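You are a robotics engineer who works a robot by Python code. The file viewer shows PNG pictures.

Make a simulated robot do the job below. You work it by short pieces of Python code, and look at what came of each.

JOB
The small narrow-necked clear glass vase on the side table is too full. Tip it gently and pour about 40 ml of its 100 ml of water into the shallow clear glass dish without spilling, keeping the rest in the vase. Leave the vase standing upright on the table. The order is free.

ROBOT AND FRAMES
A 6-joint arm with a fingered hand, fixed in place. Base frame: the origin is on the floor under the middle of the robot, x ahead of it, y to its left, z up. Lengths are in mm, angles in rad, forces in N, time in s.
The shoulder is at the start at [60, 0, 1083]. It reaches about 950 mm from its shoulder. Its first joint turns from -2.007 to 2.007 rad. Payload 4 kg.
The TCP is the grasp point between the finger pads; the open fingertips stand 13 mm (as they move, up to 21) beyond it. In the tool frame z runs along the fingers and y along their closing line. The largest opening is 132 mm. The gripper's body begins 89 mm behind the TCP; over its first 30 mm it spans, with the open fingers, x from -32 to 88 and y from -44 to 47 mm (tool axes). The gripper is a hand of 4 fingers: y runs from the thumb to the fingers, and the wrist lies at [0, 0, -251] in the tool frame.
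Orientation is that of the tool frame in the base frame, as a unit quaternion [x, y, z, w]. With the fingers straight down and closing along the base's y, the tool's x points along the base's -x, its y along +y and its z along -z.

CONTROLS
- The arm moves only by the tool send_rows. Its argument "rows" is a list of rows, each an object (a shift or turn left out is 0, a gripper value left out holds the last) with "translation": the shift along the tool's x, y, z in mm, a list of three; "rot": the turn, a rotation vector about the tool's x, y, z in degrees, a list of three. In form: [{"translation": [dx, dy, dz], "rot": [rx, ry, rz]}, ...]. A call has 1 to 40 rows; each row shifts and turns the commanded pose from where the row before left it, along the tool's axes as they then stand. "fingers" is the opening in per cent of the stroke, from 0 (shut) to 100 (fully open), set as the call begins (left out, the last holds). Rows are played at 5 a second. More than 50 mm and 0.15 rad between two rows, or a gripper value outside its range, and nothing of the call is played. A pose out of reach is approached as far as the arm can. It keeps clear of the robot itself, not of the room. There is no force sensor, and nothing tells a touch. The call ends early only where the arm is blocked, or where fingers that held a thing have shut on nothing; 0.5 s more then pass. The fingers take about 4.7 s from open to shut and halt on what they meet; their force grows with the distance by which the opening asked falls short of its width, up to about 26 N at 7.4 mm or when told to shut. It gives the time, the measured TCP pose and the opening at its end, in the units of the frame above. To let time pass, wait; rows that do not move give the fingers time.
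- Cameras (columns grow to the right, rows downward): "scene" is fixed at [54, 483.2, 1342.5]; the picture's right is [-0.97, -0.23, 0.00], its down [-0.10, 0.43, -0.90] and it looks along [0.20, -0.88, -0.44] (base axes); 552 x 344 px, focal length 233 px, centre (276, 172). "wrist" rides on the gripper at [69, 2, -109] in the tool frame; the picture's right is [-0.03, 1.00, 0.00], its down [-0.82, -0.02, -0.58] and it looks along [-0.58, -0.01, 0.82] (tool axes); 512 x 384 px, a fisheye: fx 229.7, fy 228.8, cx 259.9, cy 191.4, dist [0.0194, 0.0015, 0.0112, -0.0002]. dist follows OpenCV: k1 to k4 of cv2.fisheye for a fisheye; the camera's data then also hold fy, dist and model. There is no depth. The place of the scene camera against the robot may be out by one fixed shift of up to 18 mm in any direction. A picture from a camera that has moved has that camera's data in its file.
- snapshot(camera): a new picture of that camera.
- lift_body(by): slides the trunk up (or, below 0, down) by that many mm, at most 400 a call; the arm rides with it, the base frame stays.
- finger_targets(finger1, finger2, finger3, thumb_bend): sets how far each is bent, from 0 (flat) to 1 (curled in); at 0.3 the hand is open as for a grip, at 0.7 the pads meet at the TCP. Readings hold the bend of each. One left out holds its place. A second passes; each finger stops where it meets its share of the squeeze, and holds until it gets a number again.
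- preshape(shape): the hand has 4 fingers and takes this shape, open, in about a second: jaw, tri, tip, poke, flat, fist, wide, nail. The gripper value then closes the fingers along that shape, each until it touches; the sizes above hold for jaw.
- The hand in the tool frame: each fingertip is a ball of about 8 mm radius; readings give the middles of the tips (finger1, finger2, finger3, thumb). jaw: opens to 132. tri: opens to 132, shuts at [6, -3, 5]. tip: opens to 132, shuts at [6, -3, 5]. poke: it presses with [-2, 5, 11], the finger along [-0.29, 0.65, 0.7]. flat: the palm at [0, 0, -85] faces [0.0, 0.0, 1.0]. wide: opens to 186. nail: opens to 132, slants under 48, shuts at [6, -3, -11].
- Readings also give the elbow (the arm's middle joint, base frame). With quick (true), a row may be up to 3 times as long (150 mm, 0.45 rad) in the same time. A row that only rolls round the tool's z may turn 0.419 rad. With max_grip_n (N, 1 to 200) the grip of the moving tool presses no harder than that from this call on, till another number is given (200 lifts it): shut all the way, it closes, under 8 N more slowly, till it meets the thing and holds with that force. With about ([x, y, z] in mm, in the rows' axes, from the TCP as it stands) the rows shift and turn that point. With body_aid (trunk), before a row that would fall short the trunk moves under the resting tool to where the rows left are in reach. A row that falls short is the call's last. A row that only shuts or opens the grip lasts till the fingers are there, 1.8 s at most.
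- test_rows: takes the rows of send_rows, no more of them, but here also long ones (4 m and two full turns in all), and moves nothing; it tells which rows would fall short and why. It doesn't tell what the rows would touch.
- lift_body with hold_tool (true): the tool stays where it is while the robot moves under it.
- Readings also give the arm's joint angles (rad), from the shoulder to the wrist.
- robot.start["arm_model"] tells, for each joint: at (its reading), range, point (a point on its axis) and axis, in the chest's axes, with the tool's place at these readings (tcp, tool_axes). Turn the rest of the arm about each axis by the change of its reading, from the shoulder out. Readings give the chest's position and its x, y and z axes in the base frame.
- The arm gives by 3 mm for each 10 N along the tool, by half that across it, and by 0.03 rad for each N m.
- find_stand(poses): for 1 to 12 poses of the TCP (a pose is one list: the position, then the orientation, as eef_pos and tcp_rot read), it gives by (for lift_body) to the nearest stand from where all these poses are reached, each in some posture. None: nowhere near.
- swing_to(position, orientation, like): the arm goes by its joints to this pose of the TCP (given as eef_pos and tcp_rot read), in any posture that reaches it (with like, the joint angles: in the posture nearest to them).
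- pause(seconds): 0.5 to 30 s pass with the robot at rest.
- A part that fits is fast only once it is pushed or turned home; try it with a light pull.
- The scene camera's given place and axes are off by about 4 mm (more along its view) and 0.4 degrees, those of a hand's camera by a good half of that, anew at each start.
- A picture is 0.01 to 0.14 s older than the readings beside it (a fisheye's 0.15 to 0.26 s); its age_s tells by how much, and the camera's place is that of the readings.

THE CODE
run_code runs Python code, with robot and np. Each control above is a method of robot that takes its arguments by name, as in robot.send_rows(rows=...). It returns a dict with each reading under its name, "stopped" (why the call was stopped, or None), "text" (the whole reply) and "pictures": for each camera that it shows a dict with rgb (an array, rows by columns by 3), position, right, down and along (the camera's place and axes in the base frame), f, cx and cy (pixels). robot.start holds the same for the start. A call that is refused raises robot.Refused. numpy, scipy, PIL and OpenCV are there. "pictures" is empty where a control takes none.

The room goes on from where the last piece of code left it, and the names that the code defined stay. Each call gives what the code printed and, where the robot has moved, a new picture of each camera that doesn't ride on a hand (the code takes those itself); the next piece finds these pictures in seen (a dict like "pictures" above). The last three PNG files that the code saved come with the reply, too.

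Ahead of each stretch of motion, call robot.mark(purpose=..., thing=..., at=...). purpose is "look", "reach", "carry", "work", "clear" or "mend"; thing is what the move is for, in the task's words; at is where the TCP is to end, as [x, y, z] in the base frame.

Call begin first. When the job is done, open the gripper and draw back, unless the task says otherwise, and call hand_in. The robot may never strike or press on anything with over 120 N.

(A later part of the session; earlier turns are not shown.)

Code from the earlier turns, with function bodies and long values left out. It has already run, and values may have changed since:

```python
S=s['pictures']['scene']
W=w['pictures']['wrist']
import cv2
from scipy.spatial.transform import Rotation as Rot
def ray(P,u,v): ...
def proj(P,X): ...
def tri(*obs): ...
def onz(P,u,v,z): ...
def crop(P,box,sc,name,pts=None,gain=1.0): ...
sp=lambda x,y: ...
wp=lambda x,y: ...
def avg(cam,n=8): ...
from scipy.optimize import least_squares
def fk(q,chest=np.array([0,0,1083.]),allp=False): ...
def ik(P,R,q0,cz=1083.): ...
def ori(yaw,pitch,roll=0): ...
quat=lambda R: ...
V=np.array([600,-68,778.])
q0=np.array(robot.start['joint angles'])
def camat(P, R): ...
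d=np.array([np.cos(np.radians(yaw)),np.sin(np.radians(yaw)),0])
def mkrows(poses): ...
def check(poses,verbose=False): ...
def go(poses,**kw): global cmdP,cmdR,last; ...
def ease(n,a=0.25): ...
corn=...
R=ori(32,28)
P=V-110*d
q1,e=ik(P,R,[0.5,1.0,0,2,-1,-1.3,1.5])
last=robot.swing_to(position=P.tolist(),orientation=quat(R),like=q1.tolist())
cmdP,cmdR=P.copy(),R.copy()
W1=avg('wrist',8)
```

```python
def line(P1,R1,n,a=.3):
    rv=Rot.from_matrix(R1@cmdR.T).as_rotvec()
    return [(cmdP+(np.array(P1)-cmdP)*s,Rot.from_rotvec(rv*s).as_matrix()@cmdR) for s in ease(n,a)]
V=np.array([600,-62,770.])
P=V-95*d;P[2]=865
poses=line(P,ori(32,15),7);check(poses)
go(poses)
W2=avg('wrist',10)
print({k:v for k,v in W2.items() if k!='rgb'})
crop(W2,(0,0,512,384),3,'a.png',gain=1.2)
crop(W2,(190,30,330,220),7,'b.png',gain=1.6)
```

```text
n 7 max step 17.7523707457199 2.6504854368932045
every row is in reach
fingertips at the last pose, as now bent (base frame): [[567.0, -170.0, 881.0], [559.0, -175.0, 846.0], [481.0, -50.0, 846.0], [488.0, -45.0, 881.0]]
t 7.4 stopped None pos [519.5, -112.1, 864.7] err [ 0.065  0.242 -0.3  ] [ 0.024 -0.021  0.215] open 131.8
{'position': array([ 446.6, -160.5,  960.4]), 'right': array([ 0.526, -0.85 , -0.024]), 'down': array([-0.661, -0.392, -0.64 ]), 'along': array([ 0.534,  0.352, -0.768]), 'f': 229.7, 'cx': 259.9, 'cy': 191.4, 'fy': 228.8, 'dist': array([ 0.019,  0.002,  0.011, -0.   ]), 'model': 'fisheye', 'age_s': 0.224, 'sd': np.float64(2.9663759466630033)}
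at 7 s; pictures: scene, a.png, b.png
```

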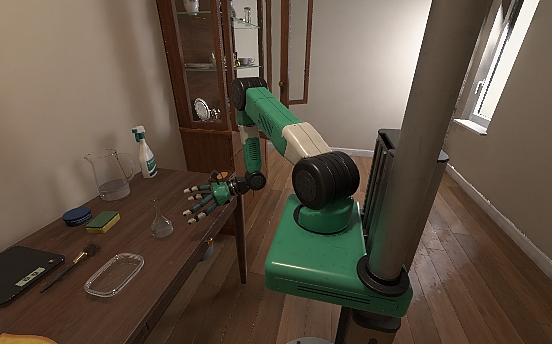

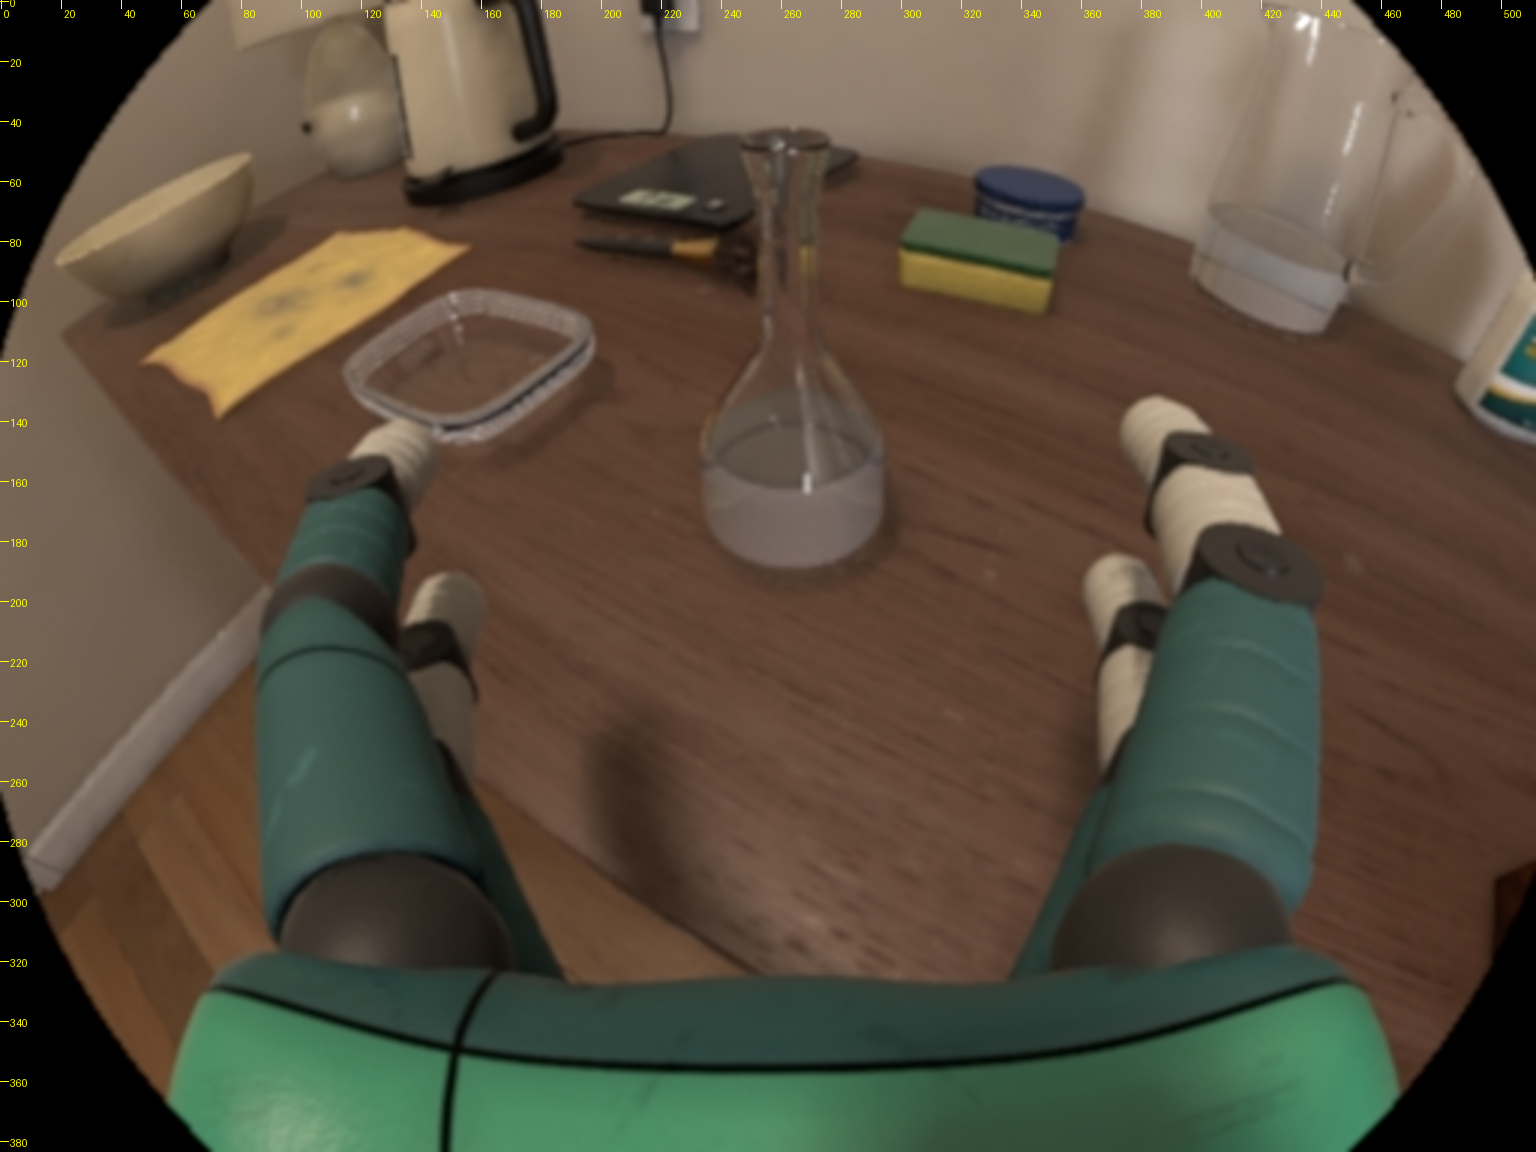

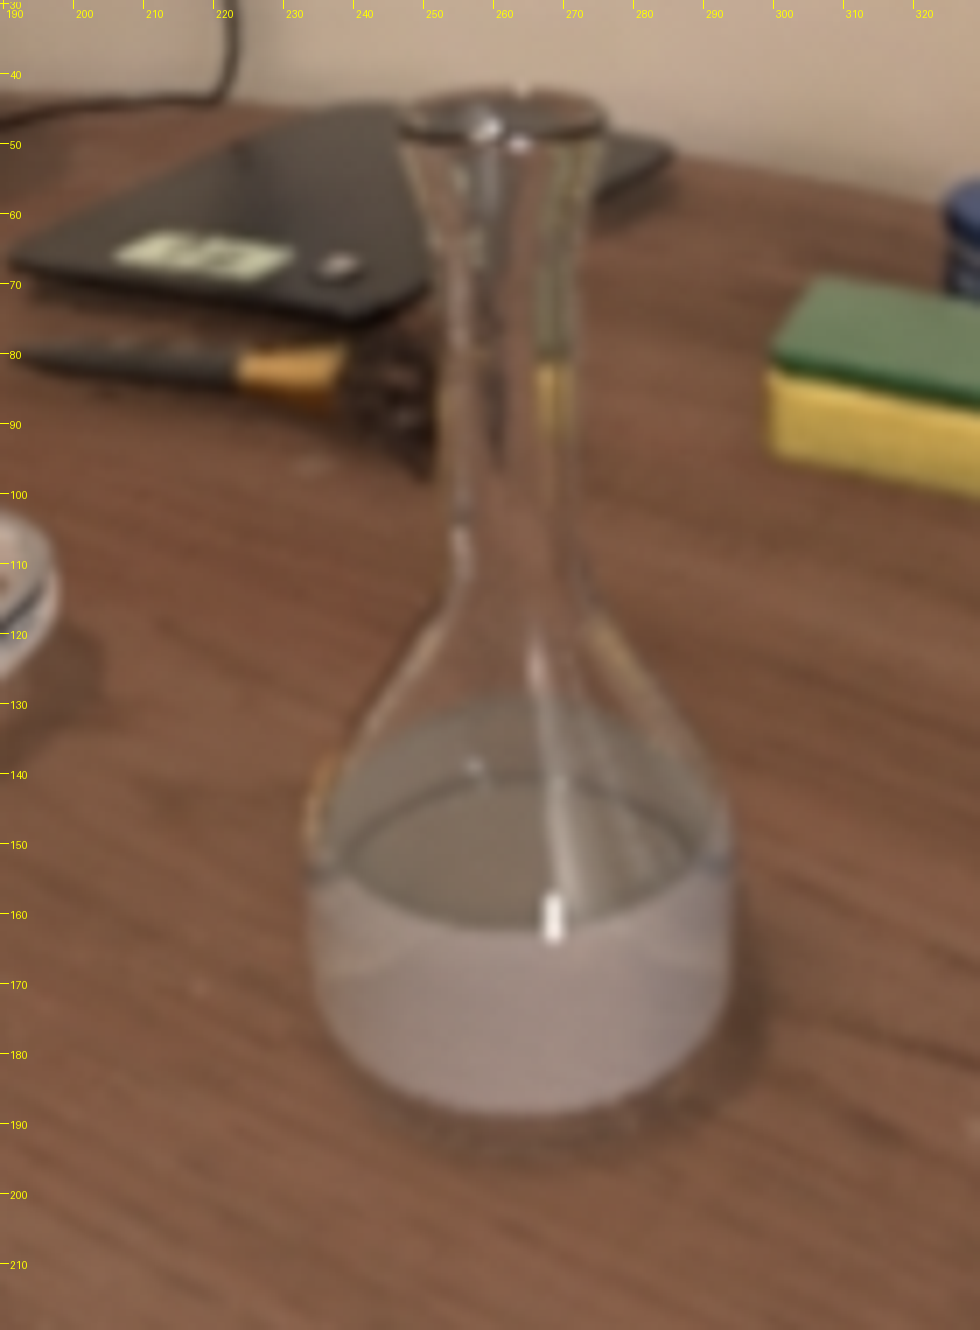

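```python
print('lip',tri((W1,254.6,92.8),(W2,261.5,46.3)))
print('surf',tri((W1,256.3,153.5),(W2,263.7,145.3)))
print('spot a',tri((W1,231,86.5),(W2,234,95.6)))
print('spot b',tri((W1,306.3,185),(W2,329.5,190.8)))
print('btn',tri((W1,234.3,54.3),(W2,238,67.3)))
print('sponge corner',tri((W1,290.5,75.8),(W2,299.3,81.7),),tri((W1,290.5,75.8),(W2,299.3,81.7),(S,*sp(512,642))))
# plane sweep for table height
def ortho(P,z,x0=480,x1=760,y0=-260,y1=40,res=1.0):
    xs=np.arange(x0,x1,res);ys=np.arange(y0,y1,res);X,Y=np.meshgrid(xs,ys,indexing='ij')
    uv=proj(P,np.c_[X.ravel(),Y.ravel(),np.full(X.size,z)]).astype(np.float32)
    return cv2.remap(P['rgb'].astype(np.float32),uv[:,0].reshape(X.shape),uv[:,1].reshape(X.shape),cv2.INTER_CUBIC)
def hp(a):
    g=a.mean(2);return cv2.GaussianBlur(g,(0,0),1.5)-cv2.GaussianBlur(g,(0,0),6)
for reg in [(500,600,-200,-110),(620,720,-200,-110),(510,560,-100,20)]:
    sc=[(round(float(np.corrcoef(hp(ortho(W1,z,*reg)).ravel(),hp(ortho(W2,z,*reg)).ravel())[0,1]),2),z) for z in range(745,790)]
    print(reg,sorted(sc)[-3:])
```

```text
lip (array([611.7, -56.2, 911.2]), [1.8, 1.8])
surf (array([609.3, -56.7, 806.3]), [3.0, 3.0])
spot a (array([761.5, 102.2, 761.9]), [3.3, 3.3])
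spot b (array([ 619., -135.,  770.]), [3.7, 3.7])
btn (array([846.4, 152.3, 785.7]), [2.9, 2.9])
sponge corner (array([813. ,  -8.2, 796. ]), [2.9, 2.9]) (array([800.6, -13.7, 803.7]), [3.4, 3.3, 0.9])
(500, 600, -200, -110) [(0.13, 771), (0.13, 772), (0.13, 773)]
(620, 720, -200, -110) [(0.19, 772), (0.2, 769), (0.2, 770)]
(510, 560, -100, 20) [(0.68, 771), (0.69, 769), (0.69, 770)]
at 7 s; pictures: none, as the robot has not moved
```

```python
def camR(P): return np.c_[P['right'],P['down'],P['along']]
P1=np.array([600,-68,0])-110*d;P1[2]=950
views=[(W,np.array(robot.start['eef_pos']),Rot.from_quat(robot.start['tcp_rot']).as_matrix()),(W1,P1,ori(32,28)),(W2,cmdP,cmdR)]
for C,p,r in views:
    print(r.T@(C['position']-p),Rot.from_matrix(r.T@camR(C)).as_euler('zyx',degrees=True))
print(Rot.from_matrix(Rot.from_quat([0.825, 0.237, 0.493, -0.142]).as_matrix()@ori(32,28).T).as_rotvec(degrees=True))
def recam(Cimg,P,R):
    C=camat(P,R);C['rgb']=Cimg['rgb'];return C
W1c=recam(W1,P1,ori(32,28));W2c=recam(W2,cmdP,cmdR)
for n,a,b in [('lip',(254.6,92.8),(261.5,46.3)),('surf',(256.3,153.5),(263.7,145.3)),('a',(231,86.5),(234,95.6)),('b',(306.3,185),(329.5,190.8)),('btn',(234.3,54.3),(238,67.3))]:
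    print(n,tri((W1c,*a),(W2c,*b)))
print(last['text'])
```

```text
[  69.3    1.5 -108.6] [ 91.84  -35.375   0.95 ]
[  70.643    1.214 -108.688] [ 91.911 -35.453   1.147]
[  69.558    2.243 -109.005] [ 91.679 -35.2     1.097]
[-0.112  0.245  0.077]
lip (array([611.6, -57. , 910.3]), [1.4, 1.4])
surf (array([609.6, -57.2, 805.1]), [2.4, 2.4])
a (array([764.4, 103. , 758.9]), [3.0, 3.0])
b (array([ 621. , -135.4,  766.2]), [3.2, 3.2])
btn (array([851.6, 154.3, 781.9]), [2.8, 2.8])
clock: 7.4
eef_pos: [519.5, -112.1, 864.7]
tcp_rot: [0.762, 0.22, 0.585, -0.169]
opening: 131.8
shape: jaw
bend: [0.3, 0.3, 0.3, 0.3]
fingertips: [[17.5, 73.2, 4.4], [-18.0, 73.9, 5.8], [-17.8, -74.4, 5.8], [18.5, -73.8, 5.1]]
joint angles: [0.761, 1.084, 0.0, 2.22, -1.285, -1.353, 1.408]
elbow: [322.2, -248.9, 1231.5]
joints allow a turn about the tool's z of: [1.571, -4.363]
trunk travel left (down, up): [-790.0, 200.0]
chest position: [-0.0, 0.9, 1083.9]
chest axes: [[1.0, 0.0, -0.0001], [0.0, 1.0, 0.0002], [0.0001, -0.0002, 1.0]]
at 7 s; pictures: none, as the robot has not moved
```

```python
t3=lambda x,y:(x/3-.5,y/3-.5)
W2b=avg('wrist',10)
print('repeat shift',cv2.phaseCorrelate(W2['rgb'][20:130,100:400].mean(2),W2b['rgb'][20:130,100:400].mean(2)))
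cams={'S':S,'0':W,'1':W1,'2':W2}
F={
'c1':{'1':t3(157,323),'2':t3(142,361)},
'c2':{'1':t3(255,393),'2':t3(219,417),'0':wp(1191,362)},
'c3':{'1':t3(471,200),'2':t3(471,246),'0':wp(1116,533)},
'tc':{'1':t3(55,282),'2':t3(62,335)},
'tip':{'1':t3(573,202),'2':t3(577,244),'S':sp(203,962)},
'tin':{'1':t3(1003,150),'2':t3(1029,187),'0':wp(816,698),'S':sp(383,566)},
'btn':{'1':(234.3,54.3),'2':(238,67.3),'S':sp(256,803)},
's1':{'0':wp(646,441),'S':sp(967,520),'2':t3(1354,563)},
's2':{'0':wp(609,544),'S':sp(876,482)},
's3':{'0':wp(997,333),'S':sp(853,813),'1':(160.3,190)},
'sa':{'1':(231,86.5),'2':(234,95.6)},
'sb':{'1':(306.3,185),'2':(329.5,190.8),'0':wp(781,455)},
'oval':{'0':wp(410,427),'S':sp(1113,376),'1':(479.5,314)},
'lip':{'1':(254.6,92.8),'2':(261.5,46.3),'S':(154,198.7)},
'surf':{'1':(256.3,153.5),'2':(263.7,145.3),'S':(160.5,223.8),'0':(350.8,186.3)},
'spg':{'1':(290.5,75.8),'2':(299.3,81.7),'S':sp(512,642)},
'tc2':{'0':wp(304,312),'S':sp(1238,391)},
}
ontable=['s1','s2','s3','sa','sb','tc','tc2']
def pert(C,dp,dr,mp=None,mr=None):
    C=dict(C);Rc=camR(C);p=C['position']+dp
    if mp is not None: p=p+Rc@mp;Rc=Rc@Rot.from_rotvec(mr,degrees=True).as_matrix()
    Rc=Rot.from_rotvec(dr,degrees=True).as_matrix()@Rc
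    C['position']=p;C['right'],C['down'],C['along']=Rc.T;return C
def BA(cams,F):
    ck=list(cams);fk_=list(F)
    X0=np.array([tri(*[(cams[c],*uv) for c,uv in F[f].items()])[0] for f in fk_])
    n=len(ck)
    def un(x):
        cs={c:(pert(cams[c],x[6*i:6*i+3],x[6*i+3:6*i+6]) if c=='S' else pert(cams[c],x[6*i:6*i+3],x[6*i+3:6*i+6],x[6*n:6*n+3],x[6*n+3:6*n+6])) for i,c in enumerate(ck)}
        return cs,x[6*n+6],x[6*n+7:].reshape(-1,3)
    def f(x):
        cs,zt,X=un(x);r=[]
        for j,k in enumerate(fk_):
            for c,uv in F[k].items(): r+=list((proj(cs[c],X[j])[0]-uv)/.6)
            if k in ontable:r.append((X[j,2]-zt)/.5)
        r+=list((X[fk_.index('lip'),:2]-X[fk_.index('surf'),:2])/.7)
        for i,c in enumerate(ck):
            r+=list(x[6*i:6*i+3]/(11 if c=='S' else 1.2))+list(x[6*i+3:6*i+6]/.4)
        r+=list(x[6*n:6*n+3]/2.5)+list(x[6*n+3:6*n+6]/.25)
        return np.array(r)
    s=least_squares(f,np.r_[np.zeros(6*n+6),770,X0.ravel()],loss='soft_l1',f_scale=2)
    cs,zt,X=un(s.x);print('cost',s.cost,'table',zt)
    print(s.x[:6*n+6].reshape(-1,6))
    for j,k in enumerate(fk_):print(k,X[j].round(1),[(c,(proj(cs[c],X[j])[0]-uv).round(1).tolist()) for c,uv in F[k].items()])
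    return cs,zt,dict(zip(fk_,X))
cs,zt,XX=BA(cams,F)
```

```text
repeat shift ((0.007722891935230791, 0.006707352716141202), 0.9899345117443663)
cost 238.11251283137034 table 767.734189555727
[[ 5.745  3.12  -8.289  0.006  0.031  0.369]
 [-0.132  0.129  0.068  0.1   -0.232 -0.051]
 [-0.103 -0.963  0.15  -0.603 -0.166 -0.046]
 [ 0.17   0.765 -0.126  0.652  0.466 -0.068]
 [ 1.368  0.139 -0.375 -0.167  0.029  0.159]]
c1 [502.4 545.8 777.2] [('1', [0.1, -0.1]), ('2', [-0.1, 0.0])]
c2 [507.3 317.3 773.6] [('1', [0.5, -0.0]), ('2', [-0.3, 0.0]), ('0', [0.2, -0.0])]
c3 [743.4 320.  773. ] [('1', [-0.2, -0.2]), ('2', [-0.1, 0.2]), ('0', [-0.4, 0.2])]
tc [460.2 960.  767.8] [('1', [-0.1, -0.2]), ('2', [0.2, 0.4])]
tip [772.5 224.1 771.4] [('1', [0.1, 0.0]), ('2', [-0.1, 0.1]), ('S', [-0.1, -0.1])]
tin [975.5 -49.2 798.6] [('1', [0.3, -0.1]), ('2', [0.5, -0.2]), ('0', [0.8, -0.2]), ('S', [0.1, 0.9])]
btn [839.7 143.2 787.5] [('1', [-0.2, -0.1]), ('2', [0.1, 0.1]), ('S', [-0.0, -0.1])]
s1 [ 686.4 -263.9  768.1] [('0', [-1.9, 29.7]), ('S', [-14.9, -3.4]), ('2', [-16.9, 5.4])]
s2 [ 723.2 -296.4  767.7] [('0', [0.3, 0.2]), ('S', [0.5, -0.5])]
s3 [500.2  49.9 767.6] [('0', [0.1, 0.5]), ('S', [0.3, -0.3]), ('1', [-0.2, 0.1])]
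sa [752.3  91.2 767.7] [('1', [-0.1, 0.1]), ('2', [0.1, -0.1])]
sb [ 619.8 -137.5  767.6] [('1', [-0.2, 0.6]), ('2', [0.3, -1.2]), ('0', [-0.0, -0.9])]
oval [ 547.4 -435.9  823.8] [('0', [0.3, -0.5]), ('S', [0.4, 0.6]), ('1', [0.5, -0.3])]
lip [609.5 -60.5 911.7] [('1', [-0.1, 0.5]), ('2', [-0.2, -0.4]), ('S', [-0.1, 0.4])]
surf [609.  -60.  806.6] [('1', [0.3, -0.5]), ('2', [0.5, -0.1]), ('S', [0.2, 0.6]), ('0', [0.1, -0.6])]
spg [816.  -10.2 792. ] [('1', [-0.2, 0.1]), ('2', [0.2, 0.0]), ('S', [-0.1, -0.2])]
tc2 [ 461.7 -539.5  767.7] [('0', [-0.0, 0.0]), ('S', [-0.0, 0.1])]
at 7 s; pictures: none, as the robot has not moved
```

```python
F['s2']['2']=F['s1'].pop('2')
cs,zt,XX=BA(cams,F)
V=np.r_[(XX['lip'][:2]+XX['surf'][:2])/2,zt]
C2=cs['2'];C2['rgb']=(W2['rgb']+W2b['rgb'])/2
crop(C2,(225,105,303,200),13,'a.png',gain=1.9)
crop(C2,(235,36,290,125),13,'b.png',gain=1.7)
```

```text
cost 10.626884589151295 table 762.0079800797918
[[ 3.704  7.98  -6.335  0.149  0.031  0.232]
 [-0.074  0.049  0.019  0.089 -0.191 -0.092]
 [-0.148 -0.702 -0.213 -0.766 -0.271 -0.014]
 [ 0.179  0.55   0.268  0.262  0.375  0.038]
 [ 0.805 -0.144 -0.055 -0.169  0.1    0.038]]
c1 [502.7 562.2 766.8] [('1', [0.0, -0.0]), ('2', [-0.0, 0.0])]
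c2 [508.  324.6 766.6] [('1', [0.4, -0.1]), ('2', [-0.2, -0.1]), ('0', [0.1, -0.2])]
c3 [747.  326.6 767.2] [('1', [-0.3, -0.2]), ('2', [-0.1, 0.2]), ('0', [-0.5, 0.3])]
tc [458.3 953.1 762. ] [('1', [0.0, 0.2]), ('2', [-0.0, -0.2])]
tip [774.8 226.9 768. ] [('1', [0.1, -0.0]), ('2', [-0.1, -0.1]), ('S', [0.1, 0.1])]
tin [976.3 -48.3 798.4] [('1', [0.2, 0.0]), ('2', [0.3, 0.1]), ('0', [0.9, 0.3]), ('S', [0.2, 0.4])]
btn [842.1 145.3 785.1] [('1', [-0.2, -0.1]), ('2', [0.1, 0.2]), ('S', [-0.0, -0.1])]
s1 [ 607.4 -257.   762. ] [('0', [0.0, 0.2]), ('S', [0.3, 0.3])]
s2 [ 726.  -297.7  762. ] [('0', [0.0, -0.2]), ('S', [0.2, -0.3]), ('2', [0.0, -0.2])]
s3 [501.2  52.2 762. ] [('0', [-0.1, 0.5]), ('S', [0.1, 0.3]), ('1', [-0.1, 0.2])]
sa [758.3  96.  762. ] [('1', [-0.1, -0.2]), ('2', [0.1, 0.2])]
sb [ 624.5 -137.3  762. ] [('1', [0.2, 0.2]), ('2', [-0.3, -0.3]), ('0', [-0.5, -0.2])]
oval [ 548.9 -437.6  822.5] [('0', [-0.0, -0.1]), ('S', [-0.1, -0.0]), ('1', [0.0, -0.0])]
lip [610.  -59.8 911.2] [('1', [-0.1, 0.3]), ('2', [-0.1, -0.1]), ('S', [-0.2, -0.1])]
surf [609.8 -59.6 805.4] [('1', [0.2, -0.4]), ('2', [0.1, 0.2]), ('S', [0.2, 0.0]), ('0', [0.2, -0.2])]
spg [818.   -9.3 790.8] [('1', [-0.2, 0.1]), ('2', [0.1, 0.2]), ('S', [-0.3, -0.6])]
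tc2 [ 463.1 -543.9  762. ] [('0', [-0.1, -0.1]), ('S', [-0.4, 0.1])]
at 7 s; pictures: a.png, b.png
```

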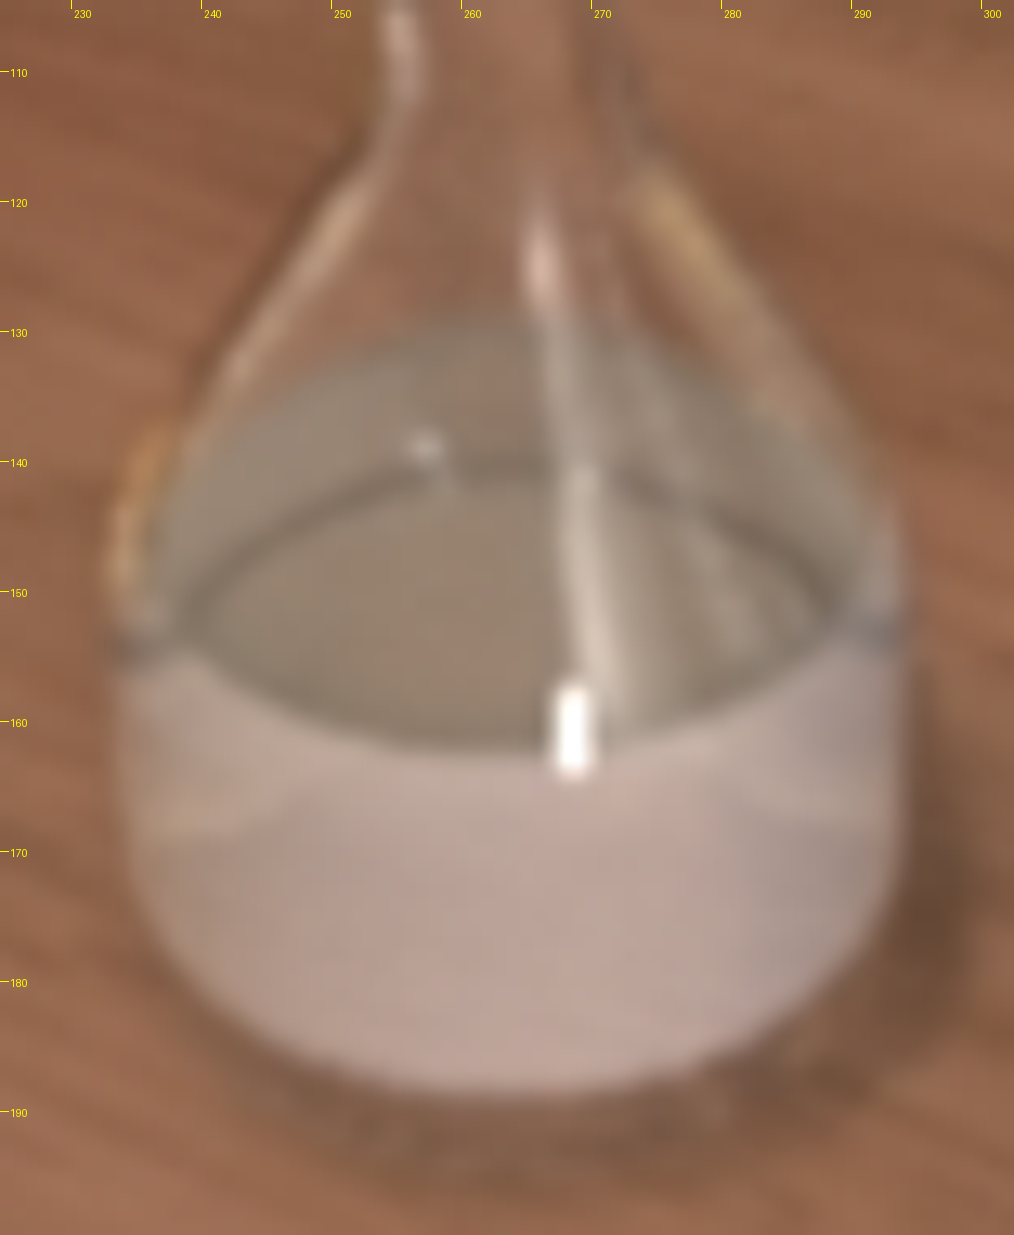

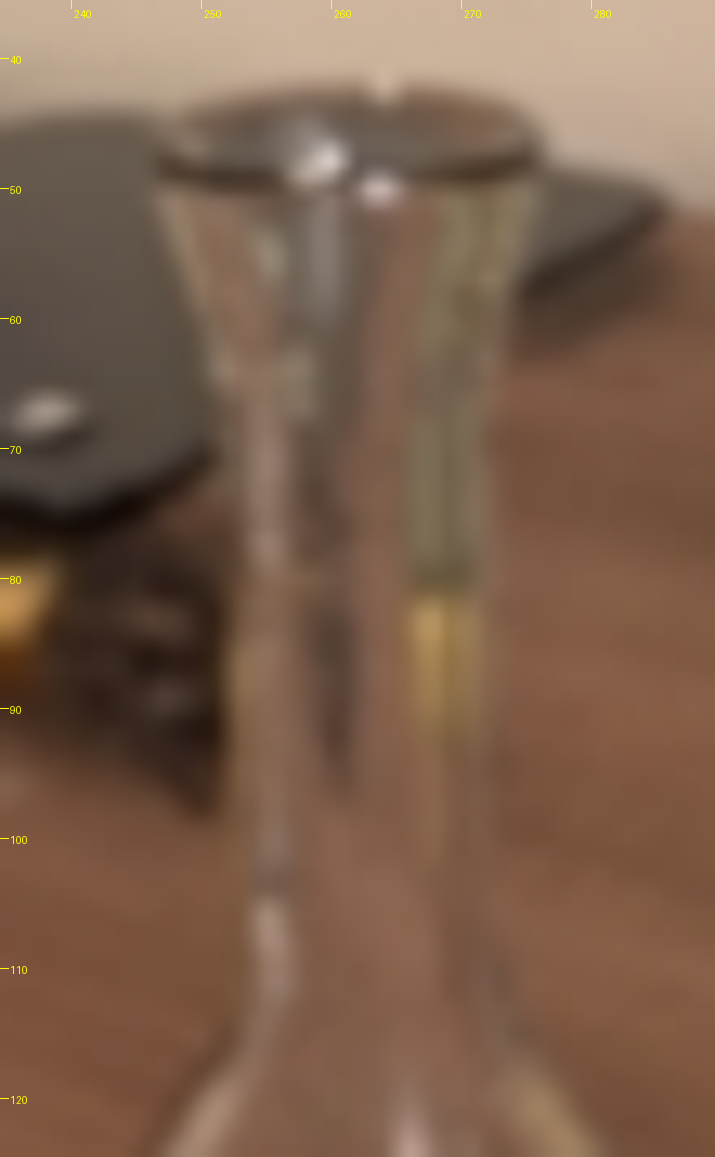

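```python
def rz(C,uv,zs,V):
    o,dd=ray(C,*uv);X=o+np.outer((zs+V[2]-o[2])/dd[2],dd);return np.hypot(X[:,0]-V[0],X[:,1]-V[1])
zs=np.arange(0,152,3.)
a13=lambda x,y:(x/13-.5+225,y/13-.5+105)
b13=lambda x,y:(x/13-.5+235,y/13-.5+36)
L=[a13(*p) for p in [(365,100),(345,150),(300,215),(245,295),(190,380),(145,440),(112,510),(103,580),(105,660),(112,760),(120,850)]]+[b13(*p) for p in [(150,170),(165,230),(190,310),(208,390),(218,470),(220,600),(222,700),(228,800)]]
Rr=[a13(*p) for p in [(650,100),(675,160),(730,230),(790,320),(850,415),(895,500),(912,580),(912,660),(910,760),(905,850)]]+[b13(*p) for p in [(547,150),(538,220),(520,310),(505,390),(500,470),(502,600),(502,700),(505,800)]]
Wt=[a13(*p) for p in [(120,760),(125,850),(150,930),(200,995),(280,1050),(390,1087),(510,1097),(630,1085),(740,1045),(820,990),(880,915),(900,840),(903,760)]]
for i,z in enumerate(zs):
    print(z,*[round(min(rz(C2,p,zs,V)[i] for p in Q),1) for Q in (L,Rr,Wt)])
def fitcirc(C,pts,z=None):
    def f(x):
        return [np.hypot(*(onz_(C,p,x[1])[:2]-V[:2]))-x[0] for p in pts]
    s=least_squares(f,[30,790]);return s.x,s.fun
def onz_(P,p,z):
    o,dd=ray(P,*p); return o+dd*(z-o[2])/dd[2]
print(fitcirc(C2,[a13(*p) for p in [(500,312),(330,352),(210,445),(145,560),(190,660),(330,730),(500,755),(680,728),(820,650),(870,550),(800,430),(670,350)]]))
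print(fitcirc(C2,[a13(*p) for p in [(500,465),(370,485),(260,545),(200,605),(640,485),(750,535),(820,595),(280,1050),(390,1087),(510,1097),(630,1085),(740,1045)]]))
```

```text
0.0 38.5 36.5 24.3
3.0 37.5 35.7 26.8
6.0 36.7 35.1 29.3
9.0 36.1 34.7 31.9
12.0 35.8 34.6 34.1
15.0 35.8 34.8 34.2
18.0 36.0 34.5 33.9
21.0 35.5 34.2 33.6
24.0 35.2 34.2 33.6
27.0 35.3 34.4 34.0
30.0 35.2 33.7 34.6
33.0 34.7 33.5 35.5
36.0 34.5 33.6 36.7
39.0 34.4 33.1 37.9
42.0 33.8 32.6 39.3
45.0 33.2 31.6 41.0
48.0 31.5 29.9 42.8
51.0 29.4 28.3 44.8
54.0 27.4 27.3 46.9
57.0 25.9 25.3 49.2
60.0 24.2 23.4 51.6
63.0 22.0 22.2 54.0
66.0 20.6 20.7 56.5
69.0 18.7 18.4 59.1
72.0 16.5 17.1 61.8
75.0 15.4 14.8 64.5
78.0 12.8 13.0 67.3
81.0 11.7 12.6 70.1
84.0 10.3 10.9 72.9
87.0 10.4 11.3 75.8
90.0 12.7 13.8 78.7
93.0 16.3 17.4 81.6
96.0 14.9 14.0 84.6
99.0 11.1 10.5 87.5
102.0 9.7 9.7 90.5
105.0 11.6 12.2 93.5
108.0 10.3 9.7 96.5
111.0 10.1 10.2 99.6
114.0 12.1 11.3 102.6
117.0 9.5 9.4 105.7
120.0 11.5 12.1 108.7
123.0 13.5 12.6 111.8
126.0 9.3 9.3 114.9
129.0 10.9 11.7 118.0
132.0 9.6 9.6 121.1
135.0 11.9 12.9 124.2
138.0 10.3 10.6 127.3
141.0 13.7 15.0 130.5
144.0 11.6 11.7 133.6
147.0 12.7 13.4 136.7
150.0 14.7 13.4 139.9
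(array([ 28.804, 806.567]), array([ 1.326,  0.399, -0.816,  1.323,  1.368, -0.208, -0.718, -0.533,  0.203,  0.401, -1.576, -1.169]))
(array([ 38.976, 780.079]), array([ 2.769,  2.448, -0.289, -2.525,  1.098, -1.36 , -3.555,  0.281,  0.657,  0.497,  0.376, -0.397]))
at 7 s; pictures: none, as the robot has not moved
```

```python
P=V-25*d;P[2]=804
robot.mark(purpose='reach',thing='small glass vase',at=[610,-60,792])
poses=line(P,ori(32,20),8);check(poses)
go(poses,fingers=78)
print(last['text'])
W3=avg('wrist',12);S3=avg('scene',3)
crop(W3,(0,0,512,384),3,'a.png',gain=1.3)
crop(S3,(130,170,270,270),9,'b.png',gain=1.5)
```

```text
n 8 max step 17.706526101385496 0.8823529411764707
every row is in reach
fingertips at the last pose, as now bent (base frame): [[637.0, -130.0, 819.0], [627.0, -137.0, 785.0], [548.0, -11.0, 785.0], [559.0, -5.0, 819.0]]
t 9.3 stopped None pos [589.1, -72.9, 804.5] err [0.424 0.043 0.5  ] [ 0.092 -0.065  0.075] open 98.6
clock: 9.3
eef_pos: [589.1, -72.9, 804.5]
tcp_rot: [0.787, 0.226, 0.552, -0.159]
opening: 98.6
shape: jaw
bend: [0.39, 0.39, 0.39, 0.4]
fingertips: [[17.5, 58.7, 4.6], [-18.7, 58.9, 5.5], [-18.3, -58.9, 5.5], [17.9, -58.8, 5.0]]
joint angles: [0.545, 1.194, 0.0, 2.044, -1.077, -1.269, 1.482]
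elbow: [381.1, -192.3, 1193.7]
joints allow a turn about the tool's z of: [1.396, -4.363]
trunk travel left (down, up): [-790.0, 200.0]
chest position: [-0.1, 1.1, 1083.9]
chest axes: [[1.0, 0.0, 0.0], [0.0, 1.0, 0.0], [0.0, 0.0, 1.0]]
at 9 s; pictures: scene, a.png, b.png
```

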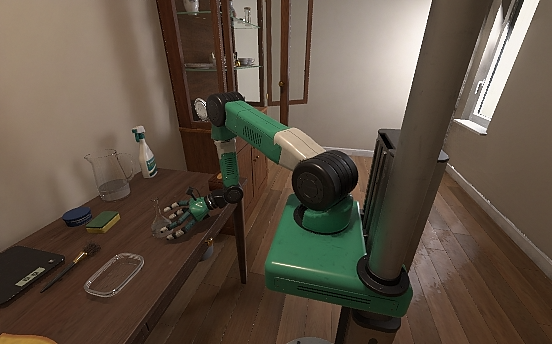

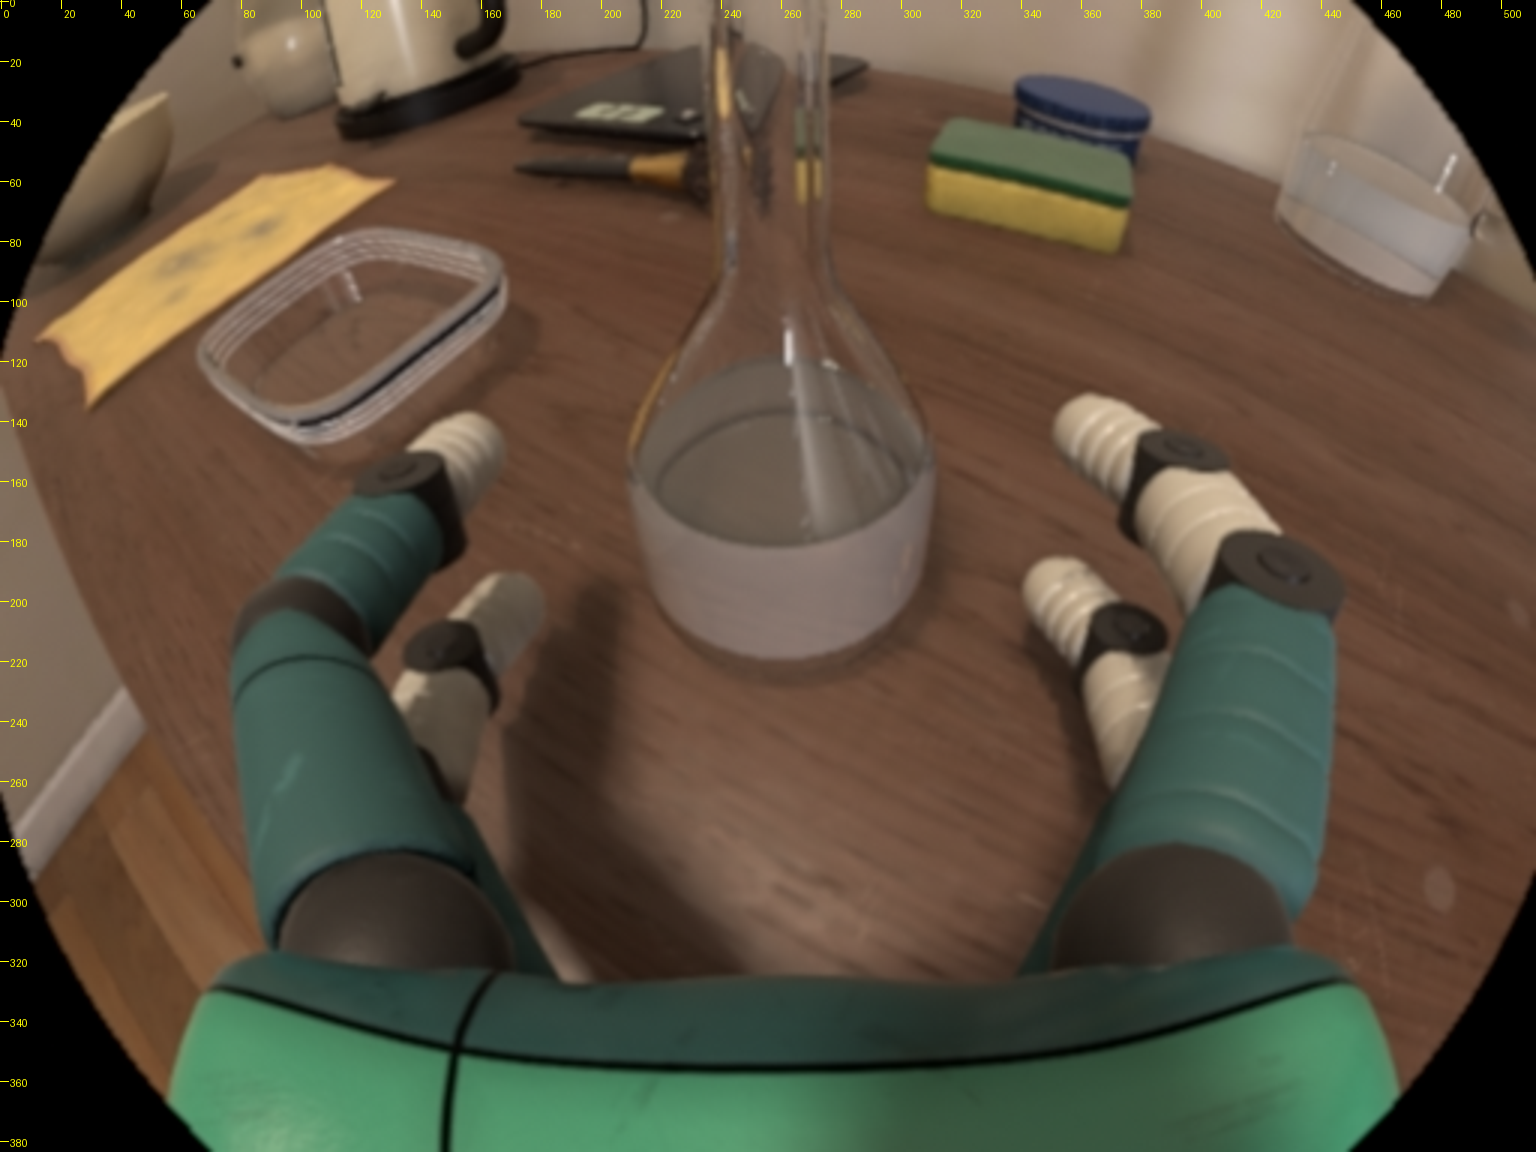

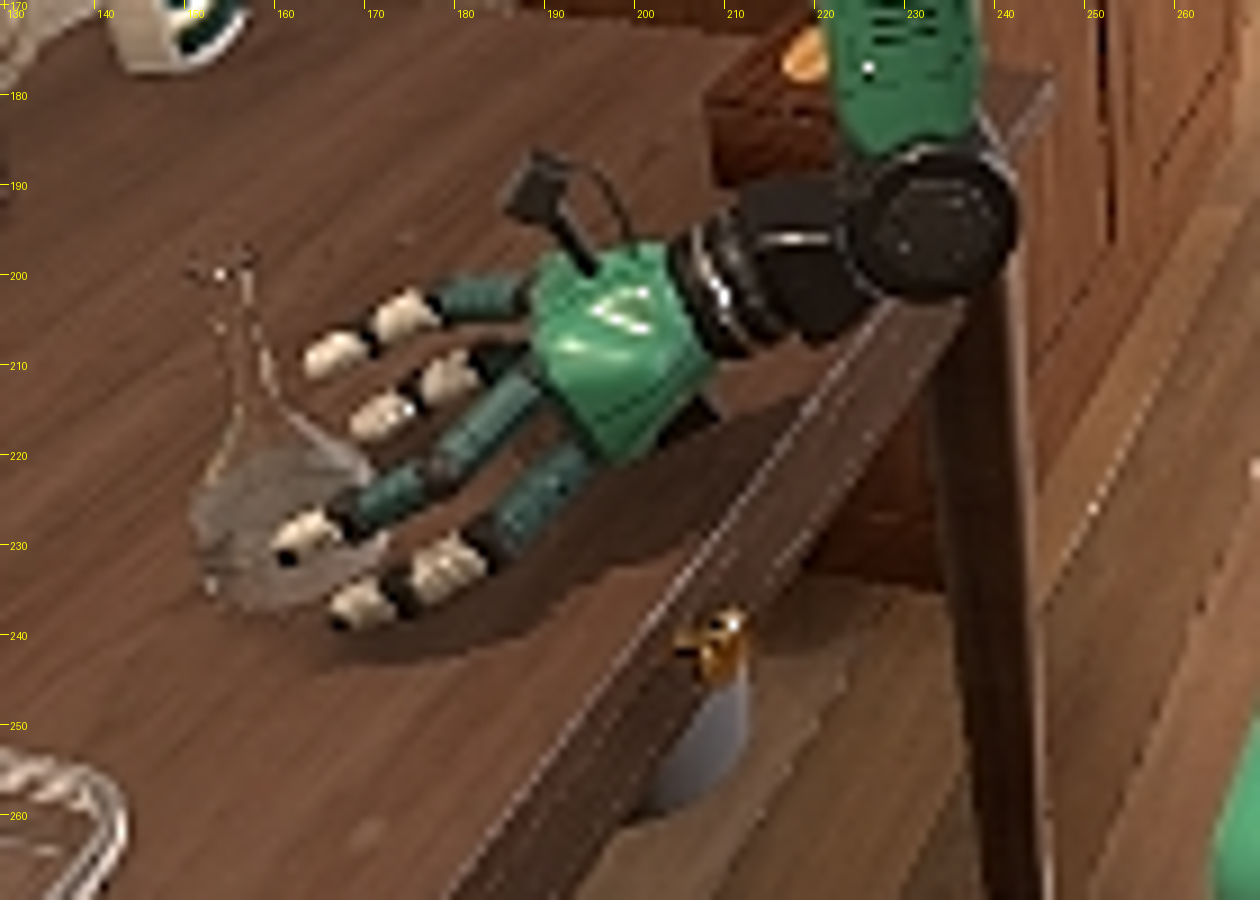

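```python
crop(W3,(200,70,320,240),8,'a.png',gain=1.9)
crop(W3,(55,65,185,165),9,'b.png',gain=1.6)
F['c1']['3']=t3(36,340);F['c2']['3']=t3(89,408);F['c3']['3']=t3(395,182);F['tip']['3']=t3(515,169);F['tin']['3']=t3(1082,102);F['btn']['3']=t3(688,114);F['spg']['3']=t3(928,162);F['s1']['3']=t3(1438,889);F['s2']['3']=t3(1518,612);F['surf']['3']=t3(781,446)
cams['3']=W3
cs,zt,XX=BA(cams,F)
```

```text
cost 12.355895554856563 table 761.5916411824288
[[ 3.029  9.086 -5.3    0.167  0.014  0.243]
 [-0.118 -0.01   0.116  0.082 -0.258 -0.083]
 [ 0.213 -0.715 -0.136 -0.849 -0.34  -0.047]
 [ 0.78   0.522  0.197  0.151  0.319  0.005]
 [-0.936  0.086 -0.114  0.298  0.043 -0.048]
 [ 0.488  0.039 -0.019 -0.138  0.092  0.092]]
c1 [504.1 565.4 764.8] [('1', [-0.0, 0.1]), ('2', [-0.0, 0.1]), ('3', [0.0, -0.2])]
c2 [509.9 328.6 764. ] [('1', [0.4, -0.2]), ('2', [-0.0, -0.1]), ('0', [0.2, -0.2]), ('3', [-0.1, 0.1])]
c3 [751.1 330.7 764.6] [('1', [-0.2, -0.2]), ('2', [-0.0, 0.3]), ('0', [-0.4, 0.3]), ('3', [-0.1, -0.0])]
tc [460.2 950.5 761.6] [('1', [0.1, 0.3]), ('2', [-0.1, -0.4])]
tip [776.5 227.5 767.6] [('1', [0.0, -0.1]), ('2', [-0.2, -0.2]), ('S', [0.1, 0.0]), ('3', [0.1, 0.2])]
tin [979.3 -48.5 797.4] [('1', [0.2, 0.2]), ('2', [0.3, 0.3]), ('0', [0.9, 0.2]), ('S', [0.1, 0.5]), ('3', [0.1, -0.3])]
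btn [844.  145.7 784.7] [('1', [-0.2, -0.1]), ('2', [0.1, 0.1]), ('S', [-0.0, -0.1]), ('3', [0.1, 0.1])]
s1 [ 608.4 -257.5  761.6] [('0', [-0.0, 0.2]), ('S', [0.3, 0.2]), ('3', [-0.0, 0.0])]
s2 [ 727.6 -298.4  761.5] [('0', [-0.0, -0.1]), ('S', [0.2, -0.3]), ('2', [-0.0, -0.4]), ('3', [-0.0, 0.2])]
s3 [502.   52.4 761.6] [('0', [-0.1, 0.5]), ('S', [0.1, 0.2]), ('1', [-0.1, 0.2])]
sa [759.7  96.1 761.6] [('1', [-0.1, -0.2]), ('2', [0.1, 0.2])]
sb [ 625.4 -137.5  761.6] [('1', [0.2, 0.2]), ('2', [-0.3, -0.3]), ('0', [-0.4, -0.2])]
oval [ 549.1 -438.   822.6] [('0', [0.0, -0.1]), ('S', [-0.0, -0.0]), ('1', [0.1, -0.1])]
lip [610.8 -59.7 911. ] [('1', [-0.0, 0.3]), ('2', [-0.0, -0.1]), ('S', [-0.2, -0.0])]
surf [610.7 -59.6 805. ] [('1', [0.2, -0.4]), ('2', [0.1, 0.1]), ('S', [0.2, 0.1]), ('0', [0.3, -0.2]), ('3', [-0.0, 0.0])]
spg [819.9  -9.3 790.1] [('1', [-0.2, 0.1]), ('2', [0.1, 0.3]), ('S', [-0.3, -0.6]), ('3', [-0.1, -0.1])]
tc2 [ 463.4 -544.6  761.6] [('0', [-0.1, -0.1]), ('S', [-0.4, 0.1])]
at 9 s; pictures: a.png, b.png
```

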